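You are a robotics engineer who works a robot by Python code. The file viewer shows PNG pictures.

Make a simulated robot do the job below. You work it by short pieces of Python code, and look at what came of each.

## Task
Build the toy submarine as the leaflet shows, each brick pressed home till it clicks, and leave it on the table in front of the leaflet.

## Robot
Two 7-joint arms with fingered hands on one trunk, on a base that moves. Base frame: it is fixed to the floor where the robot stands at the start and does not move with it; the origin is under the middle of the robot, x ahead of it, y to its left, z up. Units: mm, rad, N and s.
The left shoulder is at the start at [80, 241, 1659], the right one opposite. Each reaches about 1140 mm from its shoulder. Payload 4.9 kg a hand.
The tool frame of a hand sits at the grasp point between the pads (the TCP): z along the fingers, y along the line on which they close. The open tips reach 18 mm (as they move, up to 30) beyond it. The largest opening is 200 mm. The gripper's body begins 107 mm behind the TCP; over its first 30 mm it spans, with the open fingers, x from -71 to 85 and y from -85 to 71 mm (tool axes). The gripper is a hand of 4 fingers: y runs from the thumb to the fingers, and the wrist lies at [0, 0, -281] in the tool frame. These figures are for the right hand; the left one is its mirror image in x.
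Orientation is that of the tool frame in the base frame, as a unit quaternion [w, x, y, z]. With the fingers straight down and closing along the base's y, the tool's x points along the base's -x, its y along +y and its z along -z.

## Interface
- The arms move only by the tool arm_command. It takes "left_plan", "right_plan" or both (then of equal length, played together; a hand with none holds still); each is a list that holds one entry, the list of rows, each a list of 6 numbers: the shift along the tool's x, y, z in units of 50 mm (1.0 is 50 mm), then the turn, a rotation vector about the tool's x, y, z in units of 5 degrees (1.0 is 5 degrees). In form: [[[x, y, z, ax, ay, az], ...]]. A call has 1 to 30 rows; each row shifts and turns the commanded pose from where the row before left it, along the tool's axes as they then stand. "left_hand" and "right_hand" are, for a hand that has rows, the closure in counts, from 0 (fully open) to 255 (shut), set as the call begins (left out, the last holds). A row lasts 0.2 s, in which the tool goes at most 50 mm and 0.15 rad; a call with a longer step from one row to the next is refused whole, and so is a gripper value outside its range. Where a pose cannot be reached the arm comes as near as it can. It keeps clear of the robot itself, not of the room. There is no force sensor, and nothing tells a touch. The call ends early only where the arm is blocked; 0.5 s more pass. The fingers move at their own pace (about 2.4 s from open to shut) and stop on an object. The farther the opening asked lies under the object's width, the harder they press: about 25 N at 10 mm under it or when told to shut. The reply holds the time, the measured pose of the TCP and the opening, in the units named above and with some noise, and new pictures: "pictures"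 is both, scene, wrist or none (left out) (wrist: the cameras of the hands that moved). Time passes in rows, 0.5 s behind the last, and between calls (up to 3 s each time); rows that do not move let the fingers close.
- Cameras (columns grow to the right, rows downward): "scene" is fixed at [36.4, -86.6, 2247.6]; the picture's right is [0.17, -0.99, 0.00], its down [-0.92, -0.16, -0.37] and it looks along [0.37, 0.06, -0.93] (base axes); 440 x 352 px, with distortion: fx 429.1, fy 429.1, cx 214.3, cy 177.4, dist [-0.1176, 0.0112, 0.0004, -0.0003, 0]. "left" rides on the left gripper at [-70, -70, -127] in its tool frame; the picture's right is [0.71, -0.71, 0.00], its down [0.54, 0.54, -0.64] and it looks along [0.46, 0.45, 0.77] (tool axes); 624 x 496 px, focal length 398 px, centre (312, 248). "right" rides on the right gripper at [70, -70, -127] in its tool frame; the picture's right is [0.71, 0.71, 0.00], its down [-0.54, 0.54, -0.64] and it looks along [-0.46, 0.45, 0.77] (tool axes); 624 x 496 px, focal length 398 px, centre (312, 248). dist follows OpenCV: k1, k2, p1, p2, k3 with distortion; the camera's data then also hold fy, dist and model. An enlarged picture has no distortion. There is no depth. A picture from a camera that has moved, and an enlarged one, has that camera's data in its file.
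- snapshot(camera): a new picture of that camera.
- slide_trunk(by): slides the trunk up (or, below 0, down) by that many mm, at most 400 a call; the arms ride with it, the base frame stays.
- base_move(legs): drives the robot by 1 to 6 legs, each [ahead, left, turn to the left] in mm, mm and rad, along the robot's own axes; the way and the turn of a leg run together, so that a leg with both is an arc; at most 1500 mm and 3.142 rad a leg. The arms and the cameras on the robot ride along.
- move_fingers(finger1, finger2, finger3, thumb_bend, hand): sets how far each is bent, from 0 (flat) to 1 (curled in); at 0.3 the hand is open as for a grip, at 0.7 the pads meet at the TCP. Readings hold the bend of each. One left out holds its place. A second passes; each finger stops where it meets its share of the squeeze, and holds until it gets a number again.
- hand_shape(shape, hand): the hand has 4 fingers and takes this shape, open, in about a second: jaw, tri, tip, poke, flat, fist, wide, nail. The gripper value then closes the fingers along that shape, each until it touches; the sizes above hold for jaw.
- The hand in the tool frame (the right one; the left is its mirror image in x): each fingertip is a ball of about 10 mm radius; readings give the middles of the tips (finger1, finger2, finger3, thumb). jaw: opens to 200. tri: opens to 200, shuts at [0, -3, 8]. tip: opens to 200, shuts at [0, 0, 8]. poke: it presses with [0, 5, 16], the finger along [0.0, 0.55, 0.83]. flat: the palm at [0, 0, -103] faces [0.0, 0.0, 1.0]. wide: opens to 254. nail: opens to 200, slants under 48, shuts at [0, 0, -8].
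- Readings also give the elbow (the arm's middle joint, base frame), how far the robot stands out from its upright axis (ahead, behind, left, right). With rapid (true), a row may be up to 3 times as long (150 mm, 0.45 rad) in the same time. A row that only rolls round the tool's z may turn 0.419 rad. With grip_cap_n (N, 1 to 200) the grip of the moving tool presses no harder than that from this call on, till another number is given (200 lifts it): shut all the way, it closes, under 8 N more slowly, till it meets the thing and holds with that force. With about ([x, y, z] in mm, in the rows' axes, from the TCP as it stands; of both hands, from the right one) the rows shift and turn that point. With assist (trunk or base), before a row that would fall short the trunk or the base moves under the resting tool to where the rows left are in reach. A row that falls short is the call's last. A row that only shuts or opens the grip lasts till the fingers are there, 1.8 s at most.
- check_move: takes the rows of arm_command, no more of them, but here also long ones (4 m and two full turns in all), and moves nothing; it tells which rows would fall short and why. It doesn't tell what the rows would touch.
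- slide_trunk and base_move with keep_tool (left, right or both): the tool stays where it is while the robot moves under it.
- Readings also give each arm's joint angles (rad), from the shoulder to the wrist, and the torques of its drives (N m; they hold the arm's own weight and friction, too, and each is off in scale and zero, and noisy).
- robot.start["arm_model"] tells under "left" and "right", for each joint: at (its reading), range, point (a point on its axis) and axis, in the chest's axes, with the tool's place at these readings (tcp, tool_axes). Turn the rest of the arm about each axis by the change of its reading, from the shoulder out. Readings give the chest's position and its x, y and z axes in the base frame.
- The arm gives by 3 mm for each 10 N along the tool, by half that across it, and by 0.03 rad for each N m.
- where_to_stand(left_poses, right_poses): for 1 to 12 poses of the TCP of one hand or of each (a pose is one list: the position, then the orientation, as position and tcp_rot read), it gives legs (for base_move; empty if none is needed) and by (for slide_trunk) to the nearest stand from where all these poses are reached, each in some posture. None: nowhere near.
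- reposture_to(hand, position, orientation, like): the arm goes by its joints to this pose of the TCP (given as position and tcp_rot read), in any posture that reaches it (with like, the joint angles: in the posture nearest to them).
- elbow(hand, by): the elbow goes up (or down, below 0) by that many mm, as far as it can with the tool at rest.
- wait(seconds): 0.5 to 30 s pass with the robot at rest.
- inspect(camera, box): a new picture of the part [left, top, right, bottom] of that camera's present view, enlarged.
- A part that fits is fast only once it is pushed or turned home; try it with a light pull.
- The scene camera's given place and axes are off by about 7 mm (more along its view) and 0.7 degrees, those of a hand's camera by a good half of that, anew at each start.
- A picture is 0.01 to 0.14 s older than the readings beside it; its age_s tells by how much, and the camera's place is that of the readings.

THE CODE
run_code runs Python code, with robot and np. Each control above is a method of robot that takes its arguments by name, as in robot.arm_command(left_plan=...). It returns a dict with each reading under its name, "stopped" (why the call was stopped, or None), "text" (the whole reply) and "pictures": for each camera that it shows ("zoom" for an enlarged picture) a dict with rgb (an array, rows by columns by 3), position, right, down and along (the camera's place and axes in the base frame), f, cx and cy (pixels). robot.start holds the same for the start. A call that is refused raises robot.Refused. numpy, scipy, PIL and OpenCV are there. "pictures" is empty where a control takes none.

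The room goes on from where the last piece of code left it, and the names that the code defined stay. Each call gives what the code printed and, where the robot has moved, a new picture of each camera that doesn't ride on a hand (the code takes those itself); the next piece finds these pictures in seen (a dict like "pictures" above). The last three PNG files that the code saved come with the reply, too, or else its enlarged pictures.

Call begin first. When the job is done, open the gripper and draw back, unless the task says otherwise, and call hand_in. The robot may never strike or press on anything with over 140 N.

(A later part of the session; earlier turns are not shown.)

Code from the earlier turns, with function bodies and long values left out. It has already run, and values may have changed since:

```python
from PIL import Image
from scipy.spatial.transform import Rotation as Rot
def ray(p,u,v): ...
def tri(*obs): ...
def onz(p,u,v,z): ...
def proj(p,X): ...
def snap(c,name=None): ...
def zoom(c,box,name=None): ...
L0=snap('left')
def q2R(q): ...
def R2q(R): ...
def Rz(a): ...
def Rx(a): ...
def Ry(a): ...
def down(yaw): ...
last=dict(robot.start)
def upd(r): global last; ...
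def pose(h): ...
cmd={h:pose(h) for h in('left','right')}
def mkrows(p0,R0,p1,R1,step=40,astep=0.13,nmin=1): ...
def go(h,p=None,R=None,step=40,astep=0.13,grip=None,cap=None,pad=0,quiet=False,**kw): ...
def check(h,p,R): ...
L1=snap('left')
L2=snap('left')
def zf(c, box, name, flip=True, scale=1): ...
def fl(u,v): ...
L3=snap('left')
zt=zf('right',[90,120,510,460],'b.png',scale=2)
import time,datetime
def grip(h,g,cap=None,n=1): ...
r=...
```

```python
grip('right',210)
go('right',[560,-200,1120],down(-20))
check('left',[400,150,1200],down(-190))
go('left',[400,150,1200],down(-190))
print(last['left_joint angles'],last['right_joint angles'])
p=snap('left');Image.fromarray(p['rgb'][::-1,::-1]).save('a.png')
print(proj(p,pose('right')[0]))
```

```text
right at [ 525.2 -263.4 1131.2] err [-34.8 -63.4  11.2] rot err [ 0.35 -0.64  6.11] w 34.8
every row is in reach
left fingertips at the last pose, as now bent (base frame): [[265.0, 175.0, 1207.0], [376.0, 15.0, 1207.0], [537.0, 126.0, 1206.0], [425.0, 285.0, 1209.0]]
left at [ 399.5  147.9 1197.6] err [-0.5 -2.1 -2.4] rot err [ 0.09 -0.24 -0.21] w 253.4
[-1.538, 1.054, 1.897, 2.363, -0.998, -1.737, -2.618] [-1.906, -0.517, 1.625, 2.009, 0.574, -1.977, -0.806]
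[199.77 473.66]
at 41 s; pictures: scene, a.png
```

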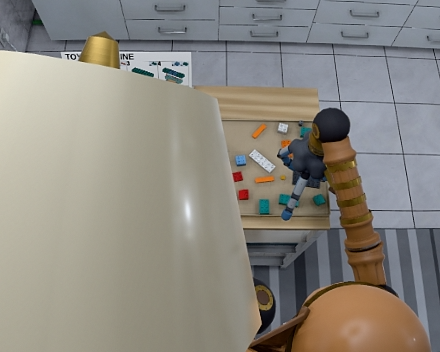

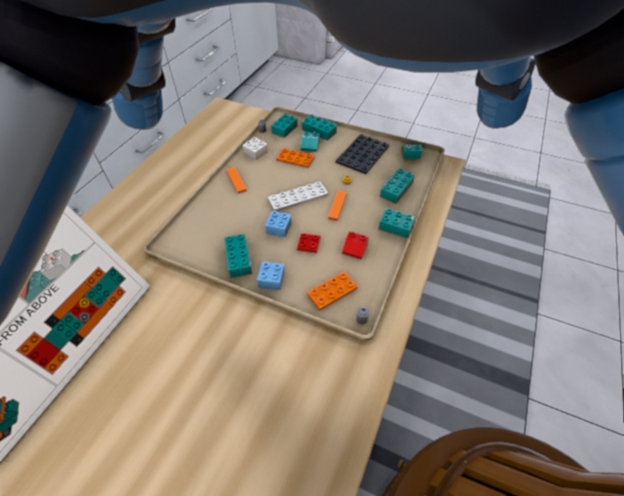

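```python
r=grip('right',210,n=2);print(r['text'])
cmd['right']=pose('right')
r=robot.check_move(right_plan=[mkrows(*cmd['right'],np.array([560,-200,1000.]),down(-20))]);print(r['text'])
P=[[450,-380,880],[720,-380,880],[450,0,880],[650,20,880],[550,220,880],[550,220,1030],[600,-200,1030]]
r=robot.where_to_stand(right_poses=[p+R2q(down(0)) for p in P]);print(r['text'])
```

```text
time_s: 42.0
left_position: [399.5, 149.6, 1197.6]
left_tcp_rot: [-0.001, 0.996, -0.089, 0.001]
left_width: 253.4
left_shape: wide
left_bend: [0.11, 0.11, 0.11, 0.0]
left_fingertips: [[-138.4, 0.1, -9.5], [-0.1, 138.3, -9.0], [138.5, -0.4, -9.4], [0.0, -137.1, -12.1]]
left_joint angles: [-1.538, 1.054, 1.899, 2.365, -0.997, -1.737, -2.618]
left_joint torques: [1.22, 18.83, -6.79, 5.02, -0.11, 0.21, 0.15]
left_elbow: [132.4, -136.8, 1424.6]
right_position: [524.3, -263.6, 1131.3]
right_tcp_rot: [0.005, 0.122, 0.992, 0.004]
right_width: 34.8
right_shape: nail
right_bend: [0.0, 0.69, 0.0, 0.58]
right_fingertips: [[146.1, 0.0, -13.1], [-0.1, 27.5, -7.9], [-143.5, -0.4, -11.4], [-0.2, -27.0, -7.6]]
right_joint angles: [-1.906, -0.517, 1.625, 2.009, 0.574, -1.977, -0.806]
right_joint torques: [-91.69, -13.95, 7.08, 9.55, -0.02, -0.17, 0.03]
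right_elbow: [191.6, -436.0, 1270.2]
right joints allow a turn about the tool's z of: [3.665, -2.269]
trunk travel left (down, up): [-677.0, 163.0]
robot x, y, heading: [0.9, 1.6, -0.001]
stands out: [679.0, 305.0, 328.0, 525.0]
chest position: [-29.2, -2.5, 1661.4]
chest axes: [[0.9999, 0.0, 0.017], [0.0, 1.0, 0.0019], [-0.017, -0.0019, 0.9999]]
right hand would fall short: row 1, 2, 3, 4 (row 1: joint 1, 6 at its end (1 is at the shoulder); short by 19.0 mm and 0.017 rad; another posture of the arm reaches the last pose; with assist the robot looks for a place from which the rows are in reach)
right fingertips at the last pose, as now bent (base frame): [[421.0, -144.0, 1014.0], [568.0, -166.0, 1008.0], [694.0, -238.0, 1011.0], [550.0, -217.0, 1008.0]]
legs: []
by: -300.0
at 42 s; pictures: scene
```

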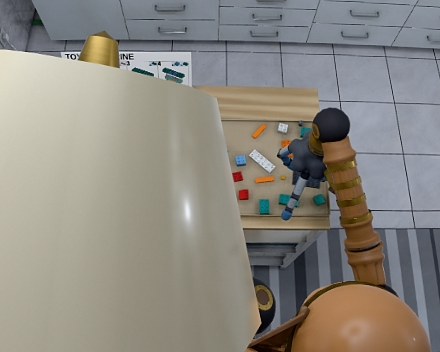

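```python
def go(h,p=None,R=None,step=40,astep=0.13,grip=None,cap=None,pad=0,quiet=False,tol=8,**kw):
    p0,R0=cmd[h]
    p1=p0 if p is None else np.array(p,float);R1=R0 if R is None else R
    rows=mkrows(p0,R0,p1,R1,step,astep)+[[0.]*6]*pad
    ok=True
    for i in range(0,len(rows),30):
        a={h+'_plan':[rows[i:i+30]]}
        if grip is not None: a[h+'_hand']=int(grip)
        if cap is not None: a['grip_cap_n']=cap
        a.update(kw)
        r=upd(robot.arm_command(**a))
        t=r['text']
        if r.get('stopped') or 'short' in t or 'blocked' in t:
            ok=False;print('!!',[l for l in t.split('\n') if 'short' in l or 'block' in l or 'stop' in l]);break
    pm,Rm=pose(h)
    if np.linalg.norm(pm-p1)>tol: print('!! off by',pm-p1)
    cmd[h]=(p1,R1) if ok else pose(h)
    if not quiet: print(h,'at',pm,'err',np.round(pm-p1,1),'rot err',np.round(np.degrees(Rot.from_matrix(Rm@R1.T).as_rotvec()),2),'w',last[h+'_width'])
    r['ok']=ok
    return r
r=go('right',[470,-350,1150],down(0));print(last['right_joint angles'],last['right_joint torques'])
AM=robot.start['arm_model']
def fk(h,q,cp=None,full=False):
    m=AM[h];R=np.eye(3);t=np.zeros(3);pts=[]
    for i in range(7):
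        a=np.array(m['axis'][i]);a=a/np.linalg.norm(a);pt=np.array(m['point'][i])
        pts.append(R@pt+t)
        Ri=Rot.from_rotvec(a*(q[i]-m['at'][i])).as_matrix()
        t=R@(pt-Ri@pt)+t;R=R@Ri
    C=np.array(last['chest axes']).T;cp=np.array(last['chest position']) if cp is None else cp
    p=C@(R@np.array(m['tcp'])+t)+cp;Rt=C@R@np.array(m['tool_axes']).T
    if full: return p,Rt,[C@x+cp for x in pts]
    return p,Rt
for h in('left','right'): print(fk(h,last[h+'_joint angles'])[0],pose(h)[0])
from scipy.optimize import least_squares
def ik(h,p,R,q0,cp=None,w=3.0):
    rg=np.array(AM[h]['range']);mid=rg.mean(1);half=(rg[:,1]-rg[:,0])/2
    def f(q):
        pp,RR=fk(h,q,cp)
        return np.r_[pp-p,300*Rot.from_matrix(RR@R.T).as_rotvec(),w*((q-mid)/half)**3]
    s=least_squares(f,np.clip(q0,rg[:,0]+.01,rg[:,1]-.01),bounds=(rg[:,0],rg[:,1]),max_nfev=60)
    return s.x,np.linalg.norm(s.fun[:6]),np.min(half-abs(s.x-mid))
cp0=np.array(last['chest position'])
for dz in(0,-100,-200):
    print('dz',dz)
    for p in [[450,-380,880],[780,-330,880],[450,0,880],[520,250,880],[520,250,1050],[600,-200,1050]]:
        q,e,m=ik('right',np.array(p,float),down(0),np.array([-.2,.6,1.0,1.6,0.5,-1.4,0]),cp0+[0,0,dz])
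        print(p,q,round(e,1),round(m,2),fk('right',q,cp0+[0,0,dz],True)[2][3].round())
```

```text
right at [ 470.7 -344.7 1151. ] err [0.7 5.3 1. ] rot err [0.11 0.11 1.15] w 34.8
[-1.67, -0.84, 1.37, 2.129, 0.857, -1.819, -0.941] [-0.75, -16.89, 10.21, 7.66, 0.01, -0.27, 0.08]
[ 418.66  152.65 1186.73] [ 399.3  149.3 1197.7]
[ 489.88 -343.43 1139.96] [ 470.7 -344.7 1151. ]
dz 0
[450, -380, 880] [-0.78 -0.24  0.91  1.68  0.19 -1.53 -1.69] 0.0 0.48 [  43. -323. 1217.]
[780, -330, 880] [ 0.19  0.85 -0.46  0.26  0.38 -1.08 -1.63] 0.7 0.22 [ 435. -292. 1389.]
[450, 0, 880] [-0.27 -0.02 -0.3   1.57 -0.01 -1.55 -1.  ] 0.0 0.45 [ 103. -222. 1210.]
[520, 250, 880] [-0.63  0.58 -0.49  0.78  0.27 -1.31 -0.6 ] 0.0 0.69 [ 291.  -65. 1304.]
[520, 250, 1050] [-0.25  0.69 -1.04  1.29  0.58 -1.67 -0.34] 0.2 0.34 [ 360. -133. 1326.]
[600, -200, 1050] [-0.76  0.25  0.81  1.74 -0.19 -1.91 -1.67] 0.0 0.1 [ 198. -169. 1231.]
dz -100
[450, -380, 880] [-1.2  -0.5   1.11  1.92  0.45 -1.67 -1.38] 0.0 0.34 [  40. -441. 1157.]
[780, -330, 880] [ 0.32  0.65 -0.41  0.9   0.24 -1.51 -1.57] 0.0 0.5 [ 370. -320. 1226.]
[450, 0, 880] [-0.22 -0.02 -0.35  1.81 -0.01 -1.79 -1.  ] 0.0 0.21 [ 103. -222. 1110.]
[520, 250, 880] [-0.51  0.54 -0.57  1.13  0.28 -1.59 -0.55] 0.1 0.42 [ 294.  -96. 1192.]
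[520, 250, 1050] [-0.29  0.71 -0.89  1.45  0.56 -1.89 -0.33] 0.1 0.12 [ 367. -124. 1235.]
[600, -200, 1050] [-1.06  1.2   1.81  1.89 -1.14 -1.48 -2.47] 0.0 0.53 [ 316.   97. 1385.]
dz -200
[450, -380, 880] [-1.39 -0.71  1.22  2.11  0.67 -1.77 -1.15] 0.0 0.23 [  65. -525. 1109.]
[780, -330, 880] [ 0.5   0.71 -0.7   1.15  0.44 -1.72 -1.43] 0.1 0.29 [ 368. -369. 1138.]
[450, 0, 880] [-0.79  0.02  0.22  2.01 -0.   -2.01 -1.  ] 7.5 0.0 [ 119. -213. 1011.]
[520, 250, 880] [-0.35  0.62 -0.8   1.34  0.44 -1.78 -0.43] 0.1 0.22 [ 334. -117. 1110.]
[520, 250, 1050] [-0.09  1.44 -1.71  1.55  1.44 -1.43  0.09] 0.0 0.57 [ 515. -160. 1392.]
[600, -200, 1050] [ 0.86  1.47 -1.8   1.99  1.39 -1.41 -0.42] 0.0 0.58 [ 397. -554. 1405.]
at 44 s; pictures: scene
```

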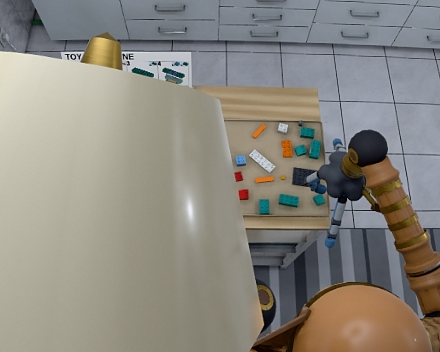

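```python
def repost(h,p,R,like=None):
    a=dict(hand=h,position=[float(x) for x in p],orientation=R2q(R))
    if like is not None:a['like']=[float(x) for x in like]
    r=upd(robot.reposture_to(**a));cmd[h]=(np.array(p,float),R)
    pm,Rm=pose(h);print(h,pm,'err',pm-p,np.degrees(Rot.from_matrix(Rm@R.T).as_rotvec()),last[h+'_joint angles'],last[h+'_elbow'])
    return r
q,e,m=ik('left',np.array([420,300,1040.]),down(-190),np.array([-.2,.3,0.,1.6,0.,-1.6,-1.]));print(q,e,m)
repost('left',[420,300,1040],down(-190),q)
q,e,m=ik('right',np.array([560,-150,1000.]),down(-20),np.array([-.4,.2,0.,1.6,0.,-1.6,-1.]));print(q,e,m)
repost('right',[560,-150,1000],down(-20),q)
p=snap('left');Image.fromarray(p['rgb'][::-1,::-1]).save('a.png')
print(proj(p,pose('right')[0]))
```

```text
[-0.75 -0.31  0.74  2.15  0.22 -1.91 -1.64] 0.04782337040971052 0.10183735761888801
left [ 419.3  300.8 1040.5] err [-0.7  0.8  0.5] [ 0.1  -0.12 -0.21] [-0.768, -0.26, 0.773, 2.084, 0.188, -1.906, -1.676] [38.5, 320.4, 1220.9]
[-0.5   0.09  0.34  1.74 -0.03 -1.83 -1.07] 0.03160433737587483 0.182071154368874
right [ 560.2 -148.3 1000.4] err [0.2 1.7 0.4] [0.15 0.21 0.19] [-0.531, 0.138, 0.398, 1.658, -0.047, -1.805, -1.098] [173.2, -205.1, 1221.4]
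[195.44 509.56]
at 57 s; pictures: scene, a.png
```

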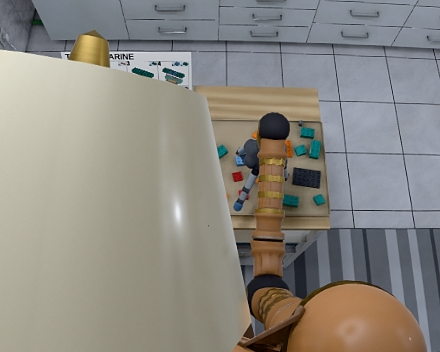

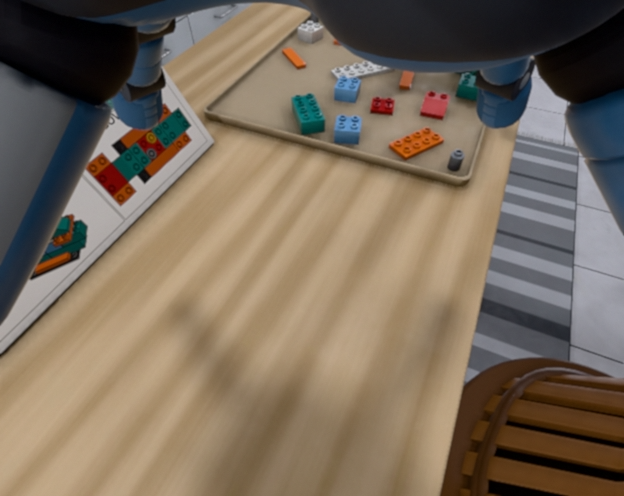

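```python
CAMT={'left':np.array([-70,-70,-127.]),'right':np.array([70,-70,-127.])}
def look(h,campos,az,tilt):
    # tool pose with camera at campos, looking to azimuth az, hand tilted by tilt deg (camera axis is 50-tilt below horizontal)
    yaw=az-(135 if h=='left' else 45)
    ax=np.array([np.sin(np.radians(az)),-np.cos(np.radians(az)),0])
    R=Rot.from_rotvec(ax*np.radians(tilt)).as_matrix()@down(yaw)
    return np.array(campos,float)-R@CAMT[h],R
def sv(p,name,flip=True,scale=1):
    im=Image.fromarray(p['rgb'][::-1,::-1] if flip else p['rgb'])
    if scale!=1: im=im.resize((int(im.width*scale),int(im.height*scale)),Image.LANCZOS)
    im.save(name)
p_,R_=look('left',[420,330,1080],-65,30);print(p_)
check('left',p_,R_)
go('left',p_,R_)
go('right',[560,-20,1020],down(-15))
p=snap('left');sv(p,'a.png')
print(proj(p,pose('right')[0]))
```

```text
[ 483.07  194.75 1019.51]
every row is in reach
left fingertips at the last pose, as now bent (base frame): [[357.0, 234.0, 979.0], [429.0, 81.0, 1076.0], [605.0, 163.0, 1076.0], [533.0, 317.0, 982.0]]
left at [ 483.4  195.9 1019.7] err [0.3 1.2 0.2] rot err [-0.22  0.23  0.11] w 253.4
right at [ 559.2  -19.6 1019.5] err [-0.8  0.4 -0.5] rot err [0.   0.   0.18] w 34.8
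[286.99 324.44]
at 60 s; pictures: scene, a.png
```

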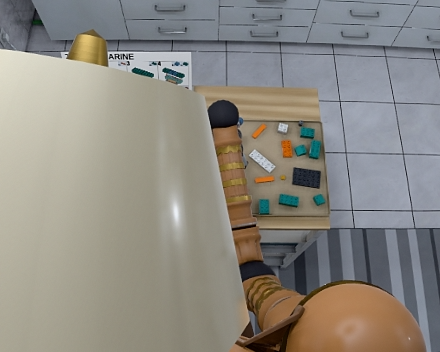

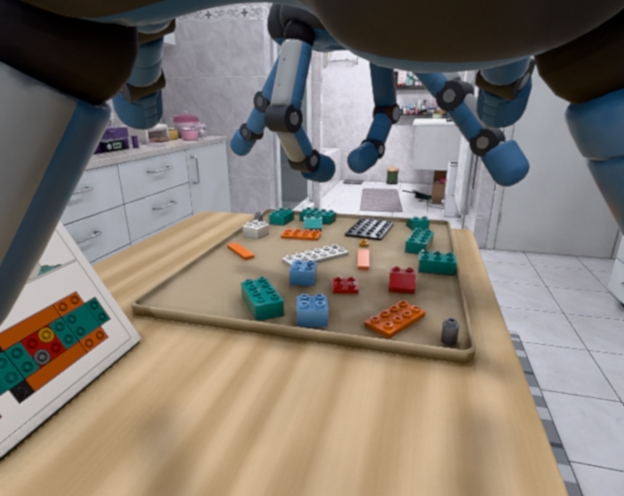

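```python
go('right',[580,-70,1030],down(-15))
go('right',[580,-70,1030],down(-55))
def zat(c,X,half,name=None,flip=True,scale=1,p=None):
    p=p or snap(c)
    u,v=proj(p,X);w=half;hh=half*496/624
    W,H=(440,352) if c=='scene' else (624,496)
    u=np.clip(u,w,W-w);v=np.clip(v,hh,H-hh)
    z=zoom(c,[round(u-w),round(v-hh),round(u+w),round(v+hh)])
    if name: sv(z,name,flip,scale)
    return z
zat('left',pose('right')[0]+[0,0,10],70,'a.png',scale=1.5)
print(last['right_fingertips'],last['right_width'])
upd(robot.hand_shape(shape='tip',hand='right'));grip('right',212,n=8)
zat('left',pose('right')[0]+[0,0,10],70,'b.png',scale=1.5)
print(last['right_fingertips'],last['right_width'])
zat('right',pose('right')[0],130,'c.png',scale=1.5)
```

```text
right at [ 580.3  -70.3 1030.8] err [ 0.3 -0.3  0.8] rot err [ 0.1  -0.13  0.07] w 34.8
right at [ 579.5  -69.  1029.3] err [-0.5  1.  -0.7] rot err [-0.31 -0.1  -0.13] w 34.8
[[146.1, 0.0, -13.1], [-0.1, 27.5, -7.9], [-143.5, -0.4, -11.4], [-0.2, -27.0, -7.6]] 34.8
[[146.1, 0.0, -13.1], [0.5, 25.3, 8.8], [-146.3, -0.4, -13.8], [0.5, -26.3, 7.5]] 33.4
at 68 s; pictures: scene, a.png, b.png, c.png
```

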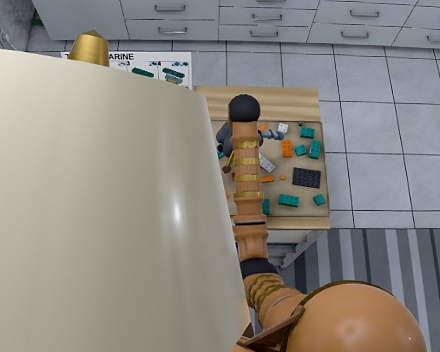

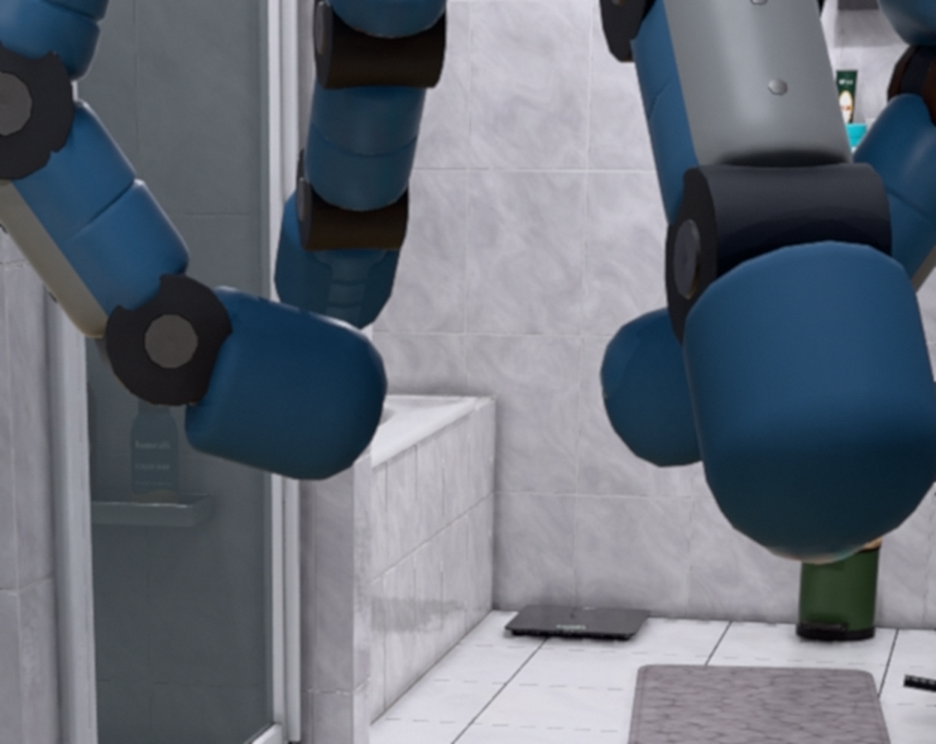

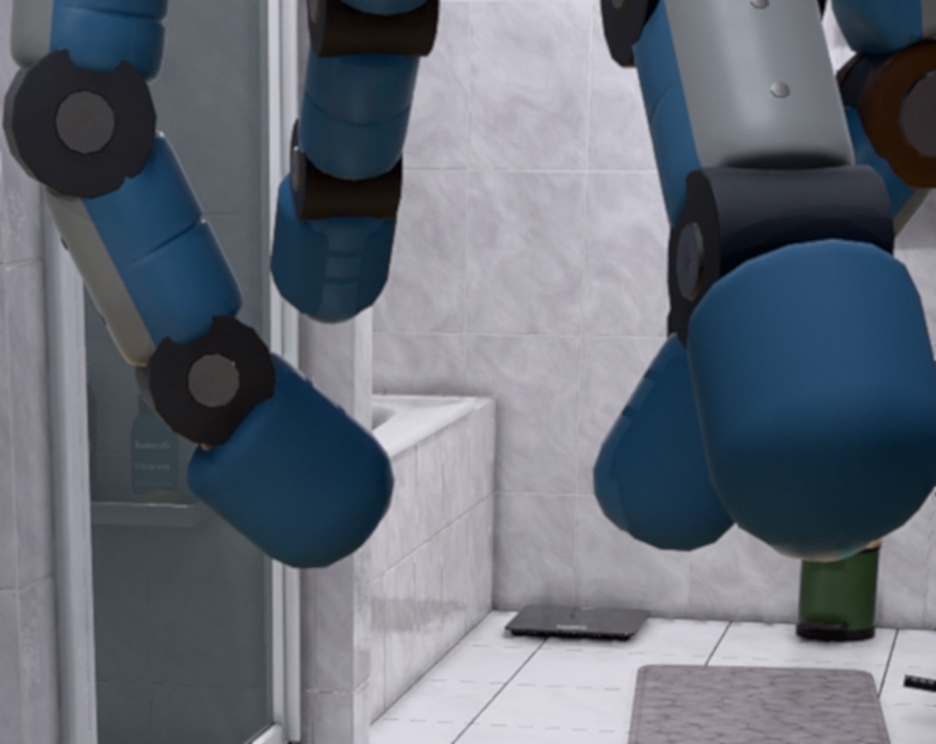

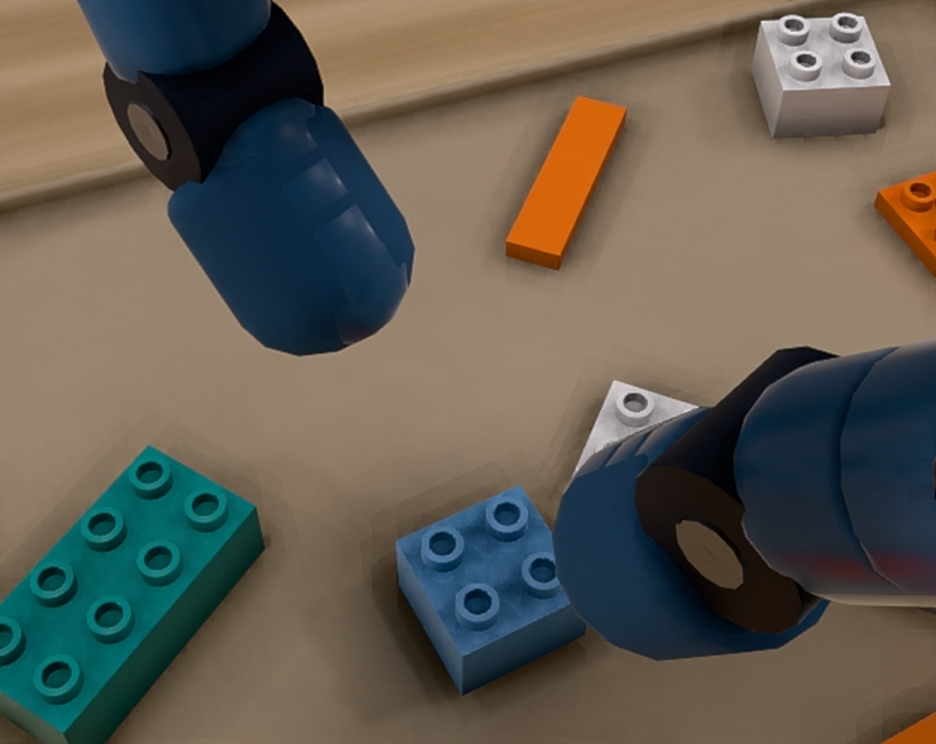

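```python
grip('right',100)
Pb=onz(zt,(1247-868)/2,(991-572)/2,868);print(Pb)
def rec(h,z):
    z=dict(z);z['h']=h;z['tp'],z['tR']=pose(h);z['cp'],z['cR']=cmd[h];return z
def zat(c,X,half,name=None,flip=True,scale=1,p=None):
    r=upd(robot.snapshot(camera=c));p=r['pictures'][c]
    u,v=proj(p,X);w=half;hh=half*496/624
    W,H=(440,352) if c=='scene' else (624,496)
    u=np.clip(u,w,W-w);v=np.clip(v,hh,H-hh)
    z=zoom(c,[round(u-w),round(v-hh),round(u+w),round(v+hh)])
    if name: sv(z,name,flip,scale)
    return rec(c,z) if c!='scene' else z
cal=[]
go('right',[Pb[0],Pb[1],1000],down(-55))
go('right',[Pb[0],Pb[1],930],down(-55),pad=2)
r=robot.snapshot(camera='right');print(r.keys());print(r['text'])
cal.append(zat('right',Pb,140,'a.png',scale=1.5))
go('right',[Pb[0],Pb[1],930],down(20),pad=2)
cal.append(zat('right',Pb,140,'b.png',scale=1.5))
```

```text
[ 624.5  -315.79  868.  ]
right at [ 624.4 -316.3 1000.3] err [-0.1 -0.5  0.3] rot err [-0.15 -0.05  0.23] w 121.6
right at [ 624.  -314.9  930. ] err [-0.5  0.9  0. ] rot err [-0.26  0.    0.13] w 121.6
dict_keys(['stopped', 'text', 'taken', 'pictures'])
taken
right at [ 624.6 -316.5  931.7] err [ 0.1 -0.7  1.7] rot err [ 0.04 -0.23  0.15] w 121.6
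at 75 s; pictures: scene, a.png, b.png
```

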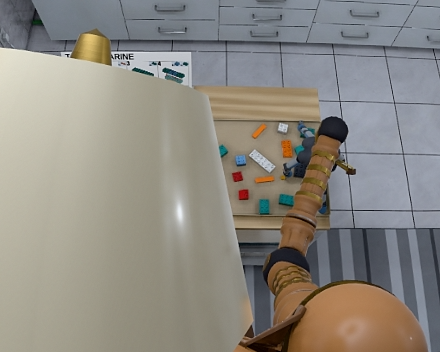

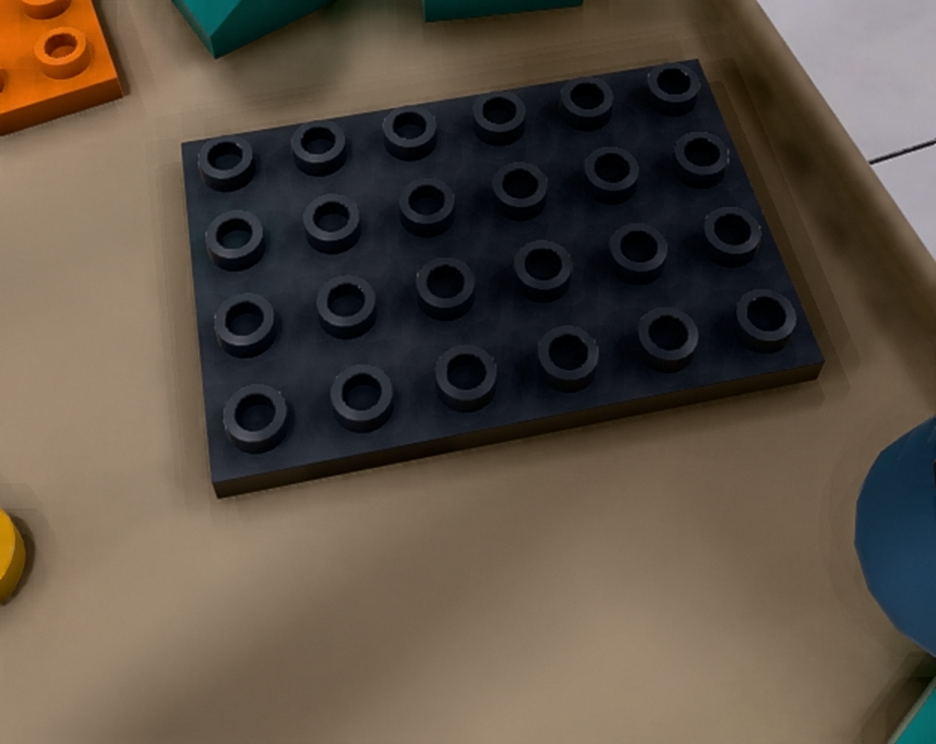

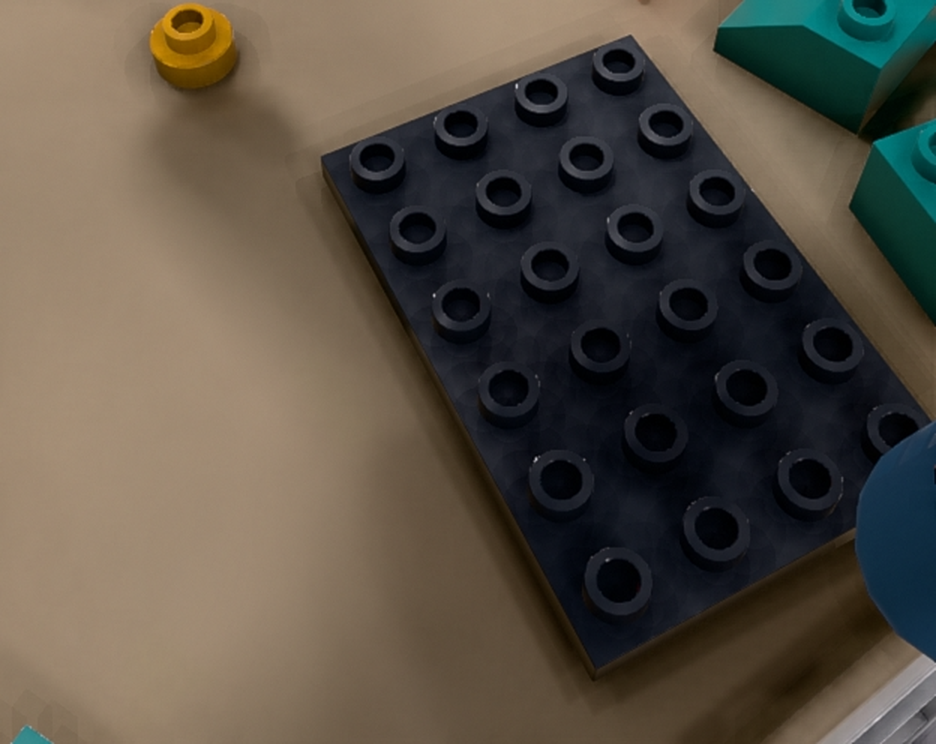

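```python
src=r'''
import numpy as np, cv2
from scipy.spatial.transform import Rotation as Rot
from scipy.optimize import least_squares
from scipy.ndimage import map_coordinates, gaussian_filter
from scipy.spatial import ConvexHull
G=dict(pitch=16.0,gap=0.2,H=19.2,ro=4.8,ri=3.2,hs=3.6,lip=3.4,rr=7.8)
def hull_planes(V):
    E=ConvexHull(V).equations
    return np.unique(np.round(E,5),axis=0)
def prism(c,r,z0,z1,n=12):
    a=np.arange(n)*2*np.pi/n
    N=np.c_[np.cos(a),np.sin(a),np.zeros(n)]
    return np.r_[np.c_[N,-(N[:,:2]@c+r*0.97)],[[0,0,1,-z1],[0,0,-1,z0]]]
def mkpart(kind,nx,ny,g=None,ds=1.5):
    g=g or G;pt=g['pitch'];a=nx*pt/2-g['gap'];b=ny*pt/2-g['gap']
    h=g['H'] if kind in('brick','slope','round') else g['H']/3
    P=[];T=[];K=[];solids=[];lines=[]
    st=[np.array([(i-(nx-1)/2)*pt,(j-(ny-1)/2)*pt]) for i in range(nx) for j in range(ny)]
    if kind=='tile':st=[]
    if kind=='slope':st=[s for s in st if s[0]<0]
    def seg(p,q,k,n=None):
        p=np.array(p,float);q=np.array(q,float);L=np.linalg.norm(q-p)
        n=n or max(2,int(round(L/ds)))
        for s in np.linspace(0.8/L,1-0.8/L,n):P.append(p+(q-p)*s);T.append((q-p)/L);K.append(k)
    def circ(c,r,z,k,n):
        for t in np.arange(n)*2*np.pi/n:
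            P.append([c[0]+r*np.cos(t),c[1]+r*np.sin(t),z]);T.append([-np.sin(t),np.cos(t),0]);K.append(k)
    if kind in('round','rplate'):
        circ([0,0],g['rr'],h,0,32);circ([0,0],g['rr'],0,1,32);solids.append(prism(np.zeros(2),g['rr'],0,h,24))
    else:
        prof=[(-a,0),(a,0),(a,h),(-a,h)] if kind!='slope' else [(-a,0),(a,0),(a,g['lip']),(g.get('sx',0),h),(-a,h)]
        V=[]
        for i,(x,z) in enumerate(prof):
            x2,z2=prof[(i+1)%len(prof)]
            seg([x,-b,z],[x,b,z],1 if z==0 else 0,int(ny*16/ds))
            for y in(-b,b):
                seg([x,y,z],[x2,y,z2],1 if z==0 and z2==0 else 0,int(nx*16/ds) if (z==z2 and kind!='slope') else (3 if h<10 else 11));V.append([x,y,z])
        solids.append(hull_planes(np.array(V)))
    for s in st:
        circ(s,g['ro'],h+g['hs'],2,16);circ(s,g['ri'],h+g['hs'],3,12)
        solids.append(prism(s,g['ro'],h,h+g['hs']))
    return dict(kind=kind,nx=nx,ny=ny,h=h,P=np.array(P,float),T=np.array(T,float),K=np.array(K),solids=solids,studs=st,a=a,b=b)
def blocked(C,X,planes,eps=0.12):
    D=X-C;n=planes[:,:3];d0=n@C+planes[:,3]+eps;dn=D@n.T
    with np.errstate(divide='ignore',invalid='ignore'):t=-d0/dn
    t0=np.where(dn<0,t,-np.inf).max(1);t1=np.where(dn>0,t,np.inf).min(1)
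    return (np.maximum(t0,0)<np.minimum(t1,1))
def capsule_blocked(C,X,A,B,r):
    out=np.zeros(len(X),bool);D=X-C;L=np.linalg.norm(D,axis=1);U=D/L[:,None]
    for s in np.linspace(0,1,8):
        c=A+(B-A)*s-C;t=np.clip(U@c,0,L)
        out|=np.linalg.norm(U*t[:,None]-c,axis=1)<r
    return out
def camR(p):
    M=np.c_[p['right'],p['down'],p['along']];u,_,vt=np.linalg.svd(M);return u@vt
def pj(v,X,cam=None):
    C,R=cam if cam is not None else (v['C'],v['R'])
    d=(X-C)@R
    return np.stack([v['cx']+v['f']*d[...,0]/d[...,2],v['cy']+v['f']*d[...,1]/d[...,2]],-1)
def prep(v,sig=0.9):
    k='g%.1f'%sig
    if k not in v:
        im=np.sqrt(v['rgb'].astype(np.float32)/255+0.004)
        v[k]=(gaussian_filter(im,(sig,sig,0),order=(0,1,0)),gaussian_filter(im,(sig,sig,0),order=(1,0,0)))
    return v[k]
def gradat(v,uv,n,sig=0.9):
    gx,gy=prep(v,sig);sh=uv.shape[:-1];c=[uv[...,1].ravel()-0.5,uv[...,0].ravel()-0.5];s=0
    for ch in range(3):
        a=map_coordinates(gx[...,ch],c,order=1,cval=0).reshape(sh);b=map_coordinates(gy[...,ch],c,order=1,cval=0).reshape(sh)
        s=s+(a*n[...,0]+b*n[...,1])**2
    return np.sqrt(s)
def visible(v,part,R,t,occ=(),cam=None):
    C,Rc=cam if cam is not None else (v['C'],v['R'])
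    P=part['P'];T=part['T'];K=part['K'];Cl=R.T@(C-t)
    if part['kind'] in('round','rplate'):
        d=Cl[:2]/np.linalg.norm(Cl[:2]);nn=np.array([-d[1],d[0]])*G['rr'];zs=np.linspace(0.8,part['h']-0.8,12 if part['h']>10 else 4)
        ex=np.array([[*(s*nn),z] for s in(-1,1) for z in zs]);P=np.r_[P,ex];T=np.r_[T,np.tile([0,0,1.],(len(ex),1))];K=np.r_[K,np.zeros(len(ex),int)]
    ok=np.ones(len(P),bool)
    for s in part['solids']:ok[ok]&=~blocked(Cl,P[ok],s)
    X=P@R.T+t
    for o in occ:
        if o[0]=='cap':ok[ok]&=~capsule_blocked(C,X[ok],*o[1:]);continue
        if o[1] is part and np.allclose(o[3],t,atol=3):continue
        _,op,oR,ot=o;Co=oR.T@(C-ot);Xo=(X-ot)@oR
        for s in op['solids']:ok[ok]&=~blocked(Co,Xo[ok],s,0.3)
    uv=pj(v,X,cam);H,W=v['rgb'].shape[:2]
    ok&=(uv[:,0]>4)&(uv[:,0]<W-4)&(uv[:,1]>4)&(uv[:,1]<H-4)
    idx=np.where(ok)[0];X=X[ok];uv=uv[ok];tt=pj(v,X+0.1*T[ok]@R.T,cam)-uv;tt/=np.linalg.norm(tt,axis=1)[:,None]+1e-9
    return P[ok],uv,np.c_[-tt[:,1],tt[:,0]],K[ok],idx
def corr(v,part,R,t,rng,occ=(),cam=None,thr=0.006,kinds=(0,1,2,3)):
    P,uv,n,K,idx=visible(v,part,R,t,occ,cam)
    m=np.isin(K,kinds);P,uv,n,K,idx=P[m],uv[m],n[m],K[m],idx[m]
    C=cam[0] if cam is not None else v['C']
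    ppm=v['f']/np.linalg.norm(t-C);r=max(2.0,rng*ppm);s=np.arange(-np.ceil(r*2)-1,np.ceil(r*2)+2)*0.5
    if len(P)==0:return dict(P=P,q=uv,n=n,w=np.zeros(0),K=K,idx=idx,ppm=ppm)
    g=gradat(v,uv[:,None]+s[None,:,None]*n[:,None],np.broadcast_to(n[:,None],(len(P),len(s),2)),1.0 if ppm<7 else 1.5)
    pk=np.zeros_like(g,bool);pk[:,1:-1]=(g[:,1:-1]>=g[:,:-2])&(g[:,1:-1]>g[:,2:])
    sc=np.where(pk,np.minimum(g,0.04)*np.exp(-0.5*(s/(0.7*r))**2),0);i=np.clip(sc.argmax(1),1,len(s)-2);ar=np.arange(len(P))
    g0,g1,g2=g[ar,i-1],g[ar,i],g[ar,i+1];off=s[i]+0.25*np.clip((g0-g2)/(g0-2*g1+g2-1e-9),-1,1)
    ok=(sc.max(1)>0)&(g1>thr);w=np.sqrt(np.minimum(g1/0.02,1))*np.where(K==1,0.7,1)
    return dict(P=P[ok],q=(uv+off[:,None]*n)[ok],n=n[ok],w=w[ok],K=K[ok],idx=idx[ok],ppm=ppm)
def resid(v,c,R,t,cam=None,P=None):
    P=c['P'] if P is None else P
    return c['w']*((pj(v,P@R.T+t,cam)-c['q'])*c['n']).sum(1)/c['ppm']
def rz(a):
    a=np.radians(a);c,s=np.cos(a),np.sin(a);return np.array([[c,-s,0],[s,c,0],[0,0,1]])
def coarse(v,part,R,t,dxy=5,dyaw=5,occ=(),st=0.7,sy=1.25):
    P,uv,n,K,_=visible(v,part,R,t,occ);ppm=v['f']/np.linalg.norm(t-v['C']);sig=max(1.0,round(0.35*ppm,1));best=(-1,)
    ds=np.arange(-dxy,dxy+.01,st);D=np.array([[a,b,0] for a in ds for b in ds])
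    if len(P)>350:k=np.linspace(0,len(P)-1,350).astype(int);P=P[k];n=n[k]
    for a in (np.arange(-dyaw,dyaw+.01,sy) if dyaw>0 else [0]):
        R2=rz(a)@R;U=pj(v,(P@R2.T+t)[None]+D[:,None])
        s=np.minimum(gradat(v,U,np.broadcast_to(n[None],U.shape),sig),0.03/sig).mean(1)
        if s.max()>best[0]:best=(s.max(),R2,t+D[s.argmax()])
    return best[1],best[2]
def fit(views,part,R,t,sig=(5,5,5,3,3,5),rngs=(1.5,0.9,0.5,0.4),occ=(),kinds=(0,1,2,3),fs=0.08):
    # sig: prior sd of x y z (mm) and rx ry rz (deg), world axes
    sig=np.array(sig,float);x=np.zeros(6)
    ps=lambda x:(Rot.from_rotvec(np.radians(x[3:])).as_matrix()@R,t+x[:3])
    for rg in rngs:
        cs=[corr(v,part,*ps(x),rg,occ,kinds=kinds) for v in views];f_=max(fs,rg*0.2)
        def f(x):
            R1,t1=ps(x);r=np.concatenate([resid(v,c,R1,t1) for v,c in zip(views,cs)])
            return np.r_[np.sign(r)*f_*np.sqrt(np.log1p((r/f_)**2))/0.25,x/sig]
        s=least_squares(f,x,method='lm');x=s.x
    R1,t1=ps(x);r=np.concatenate([resid(v,c,R1,t1) for v,c in zip(views,cs)])
    cov=np.linalg.inv(s.jac.T@s.jac)
    return R1,t1,dict(n=len(r),med=round(float(np.median(abs(r))),3),sd=np.sqrt(np.diag(cov)).round(2))
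def overlay(v,items,name,flip=True,scale=1.5,occ=(),crop=None):
    from PIL import Image
    im=cv2.resize(v['rgb'],None,fx=scale,fy=scale,interpolation=cv2.INTER_CUBIC).copy()
    cols=[(255,255,0),(255,0,255),(0,255,255),(0,255,0)]
    for i,(part,R,t) in enumerate(items):
        P,uv,n,K,_=visible(v,part,R,t,occ)
        for u in uv:cv2.circle(im,(int((u[0]*scale-.5)*16),int((u[1]*scale-.5)*16)),14,cols[i%4],-1,cv2.LINE_AA,4)
    Image.fromarray(im[::-1,::-1] if flip else im).save(name)
def yawof(R):return np.degrees(np.arctan2(R[1,0],R[0,0]))
def tiltof(R):return np.degrees(Rot.from_matrix(R@rz(-yawof(R))).as_rotvec()[:2])
'''
open('vis.py','w').write(src);exec(src)
def raw(v): v['C']=np.array(v['position'],float);v['R']=camR(v);return v
for v in cal: raw(v)
def ff(u,v,s=1.5): return 624-u/s,496-v/s
ca=[(181,143),(697,59),(823,362),(213,482)];cb=[(632,36),None,(594,668),(321,156)]
for a,b in zip(ca,cb):
    if b: print(tri((cal[0],*ff(*a)),(cal[1],*ff(*b))))
for v,cc in zip(cal,(ca,cb)):
    X=[onz(v,*ff(*a),866) for a in cc if a];print(np.array(X),[np.linalg.norm(X[i]-X[i-1]) for i in range(len(X))])
```

```text
(array([ 675.44, -272.62,  875.13]), [np.float64(3.034515009491362), np.float64(3.0345150094915536)])
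(array([ 616.13, -366.47,  877.21]), [np.float64(3.7117705485147865), np.float64(3.7117705485146093)])
(array([ 613.79, -274.83,  875.45]), [np.float64(3.7944129572762586), np.float64(3.7944129572764025)])
[[ 679.   -272.59  866.  ]
 [ 682.64 -369.81  866.  ]
 [ 617.68 -371.81  866.  ]
 [ 614.19 -275.23  866.  ]] [np.float64(64.8634705736354), np.float64(97.29402362889869), np.float64(64.99152114719767), np.float64(96.64765340620934)]
[[ 683.43 -263.5   866.  ]
 [ 621.91 -362.29  866.  ]
 [ 619.04 -265.36  866.  ]] [np.float64(64.41678574521573), np.float64(116.38624949064871), np.float64(96.96980435772848)]
at 75 s; pictures: none, as the robot has not moved
```

```python
Pb=np.array([650,-320,866.])
grip('right',40)
poses=[(60,[0,0,935],0,0),(-10,[-15,0,925],0,0),(-55,[0,0,990],0,0),(-100,[0,0,925],0,0),(-145,[0,0,960],0,0),(-190,[0,0,925],0,0),(-120,[-30,20,965],0,-14),(-70,[0,30,965],14,0),(-30,[0,-30,965],-14,0)]
for yaw,d,rx,ry in poses:
    R=Rx(-rx)@Ry(ry)@down(yaw)
    r=go('right',[Pb[0]+d[0],Pb[1]+d[1],d[2]],R,pad=2)
    cal.append(raw(zat('right',Pb,150 if d[2]<950 else 120)))
    print(last['right_joint angles'])
def sheet(ims,name,cols=3,sc=0.7):
    ims=[cv2.resize(np.ascontiguousarray(i),(int(624*sc),int(496*sc)),interpolation=cv2.INTER_AREA) for i in ims]
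    while len(ims)%cols: ims.append(ims[0]*0)
    Image.fromarray(np.vstack([np.hstack(ims[i:i+cols]) for i in range(0,len(ims),cols)])).save(name)
sheet([v['rgb'][::-1,::-1] for v in cal[2:]],'a.png')
```

```text
right at [ 649.7 -320.1  934.9] err [-0.3 -0.1 -0.1] rot err [-0.21  0.14  0.  ] w 165.5
[-0.035, 0.335, 0.239, 1.23, -0.084, -1.573, -2.808]
right at [ 635.6 -319.5  925.2] err [0.6 0.5 0.2] rot err [-0.11  0.01 -0.21] w 165.5
[-0.136, 0.307, 0.379, 1.258, -0.117, -1.56, -1.616]
right at [ 650.  -320.1  990.3] err [ 0.  -0.1  0.3] rot err [-0.05 -0.1  -0.03] w 165.5
[-0.234, 0.353, 0.51, 1.374, -0.175, -1.696, -0.88]
right at [ 650.5 -319.8  925.7] err [0.5 0.2 0.7] rot err [0.   0.   0.18] w 165.5
[-0.305, 0.384, 0.663, 1.203, -0.237, -1.527, -0.133]
right at [ 649.4 -320.2  958.8] err [-0.6 -0.2 -1.2] rot err [ 0.03 -0.11  0.17] w 165.5
[-0.396, 0.4, 0.778, 1.299, -0.281, -1.604, 0.609]
right at [ 650.1 -318.7  924.4] err [ 0.1  1.3 -0.6] rot err [-0.14 -0.33  0.13] w 165.5
[-0.466, 0.443, 0.944, 1.206, -0.363, -1.494, 1.344]
right at [ 619.4 -300.2  964. ] err [-0.6 -0.2 -1. ] rot err [-0.06  0.05  0.2 ] w 165.5
[-0.567, 0.122, 0.764, 1.595, -0.042, -1.461, 0.319]
right at [ 649.2 -290.3  964.6] err [-0.8 -0.3 -0.4] rot err [ 0.1  -0.23 -0.04] w 165.5
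[-0.452, 0.351, 0.595, 1.309, -0.436, -1.585, -0.476]
right at [ 649.7 -350.2  964.9] err [-0.3 -0.2 -0.1] rot err [ 0.13 -0.14  0.31] w 165.5
[-0.131, 0.435, 0.661, 1.211, -0.049, -1.688, -1.518]
at 97 s; pictures: scene, a.png
```

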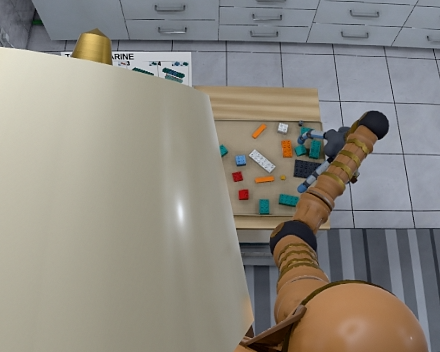

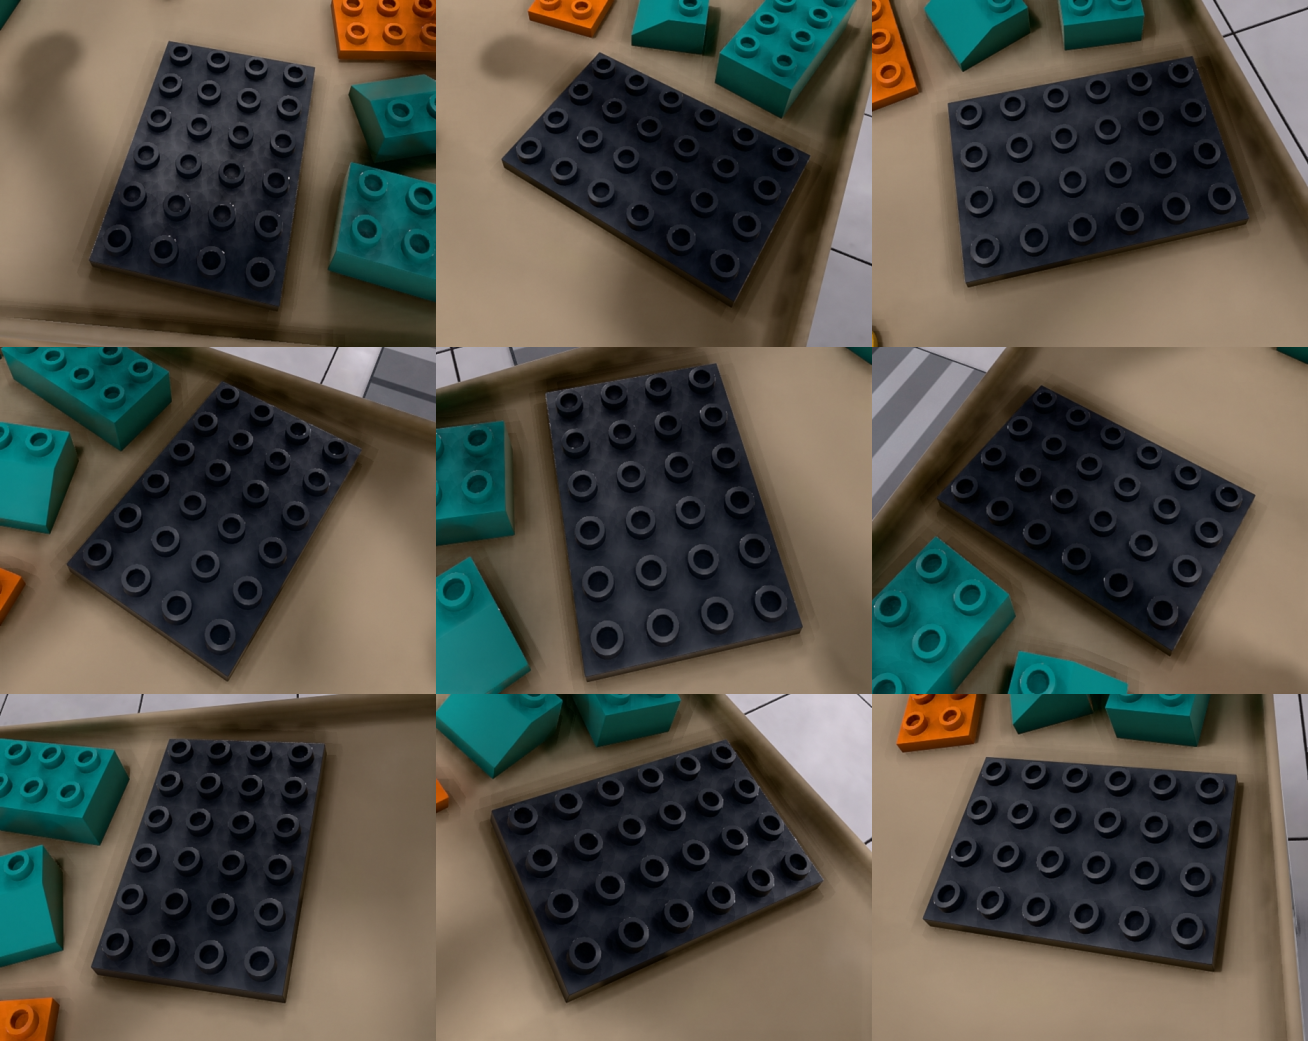

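```python
base=mkpart('plate',6,4)
t0=time.time()
for v in cal:
    R,t=coarse(v,base,rz(92.5),np.array([652,-317,862.]),dxy=12,dyaw=1.25,st=1.0)
    R,t,info=fit([v],base,R,t,rngs=(2,1.5,1,0.6,0.4))
    v['fit']=(R,t);print(t,round(yawof(R),2),tiltof(R),info)
print(time.time()-t0)
overlay(cal[0],[(base,*cal[0]['fit'])],'a.png',scale=2)
overlay(cal[6],[(base,*cal[6]['fit'])],'b.png',scale=2)
```

```text
[ 646.21 -322.03  863.25] 92.17 [ 0.15 -0.2 ] {'n': 949, 'med': 0.153, 'sd': array([0.07, 0.02, 0.11, 0.11, 0.11, 0.06])}
[ 651.39 -314.42  863.26] 91.88 [-0.01  0.61] {'n': 909, 'med': 0.164, 'sd': array([0.07, 0.09, 0.16, 0.11, 0.13, 0.05])}
[ 647.34 -313.56  862.93] 92.09 [0.18 0.02] {'n': 921, 'med': 0.16, 'sd': array([0.04, 0.08, 0.15, 0.1 , 0.14, 0.04])}
[ 654.57 -317.73  863.14] 91.83 [-0.36 -0.24] {'n': 984, 'med': 0.153, 'sd': array([0.08, 0.05, 0.13, 0.11, 0.13, 0.05])}
[ 654.65 -320.91  862.16] 92.24 [0.16 0.09] {'n': 953, 'med': 0.142, 'sd': array([0.06, 0.02, 0.13, 0.13, 0.12, 0.05])}
[ 650.97 -325.92  862.9 ] 92.1 [-0.69  0.1 ] {'n': 984, 'med': 0.132, 'sd': array([0.04, 0.05, 0.11, 0.09, 0.13, 0.04])}
[ 646.83 -326.38  862.23] 92.26 [-0.69 -0.17] {'n': 921, 'med': 0.146, 'sd': array([0.03, 0.06, 0.12, 0.1 , 0.15, 0.04])}
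[ 642.56 -322.68  863.51] 92.05 [-0.04  0.08] {'n': 991, 'med': 0.15, 'sd': array([0.06, 0.04, 0.12, 0.11, 0.11, 0.05])}
[ 650.58 -325.77  864.13] 91.9 [-0.51  0.47] {'n': 982, 'med': 0.144, 'sd': array([0.07, 0.09, 0.15, 0.1 , 0.12, 0.05])}
[ 654.75 -324.32  863.19] 92.04 [-0.48  0.33] {'n': 966, 'med': 0.146, 'sd': array([0.07, 0.07, 0.14, 0.09, 0.11, 0.04])}
[ 655.47 -316.8   863.85] 91.92 [-0.09 -0.27] {'n': 982, 'med': 0.124, 'sd': array([0.07, 0.06, 0.14, 0.1 , 0.11, 0.05])}
13.449813604354858
at 97 s; pictures: a.png, b.png
```

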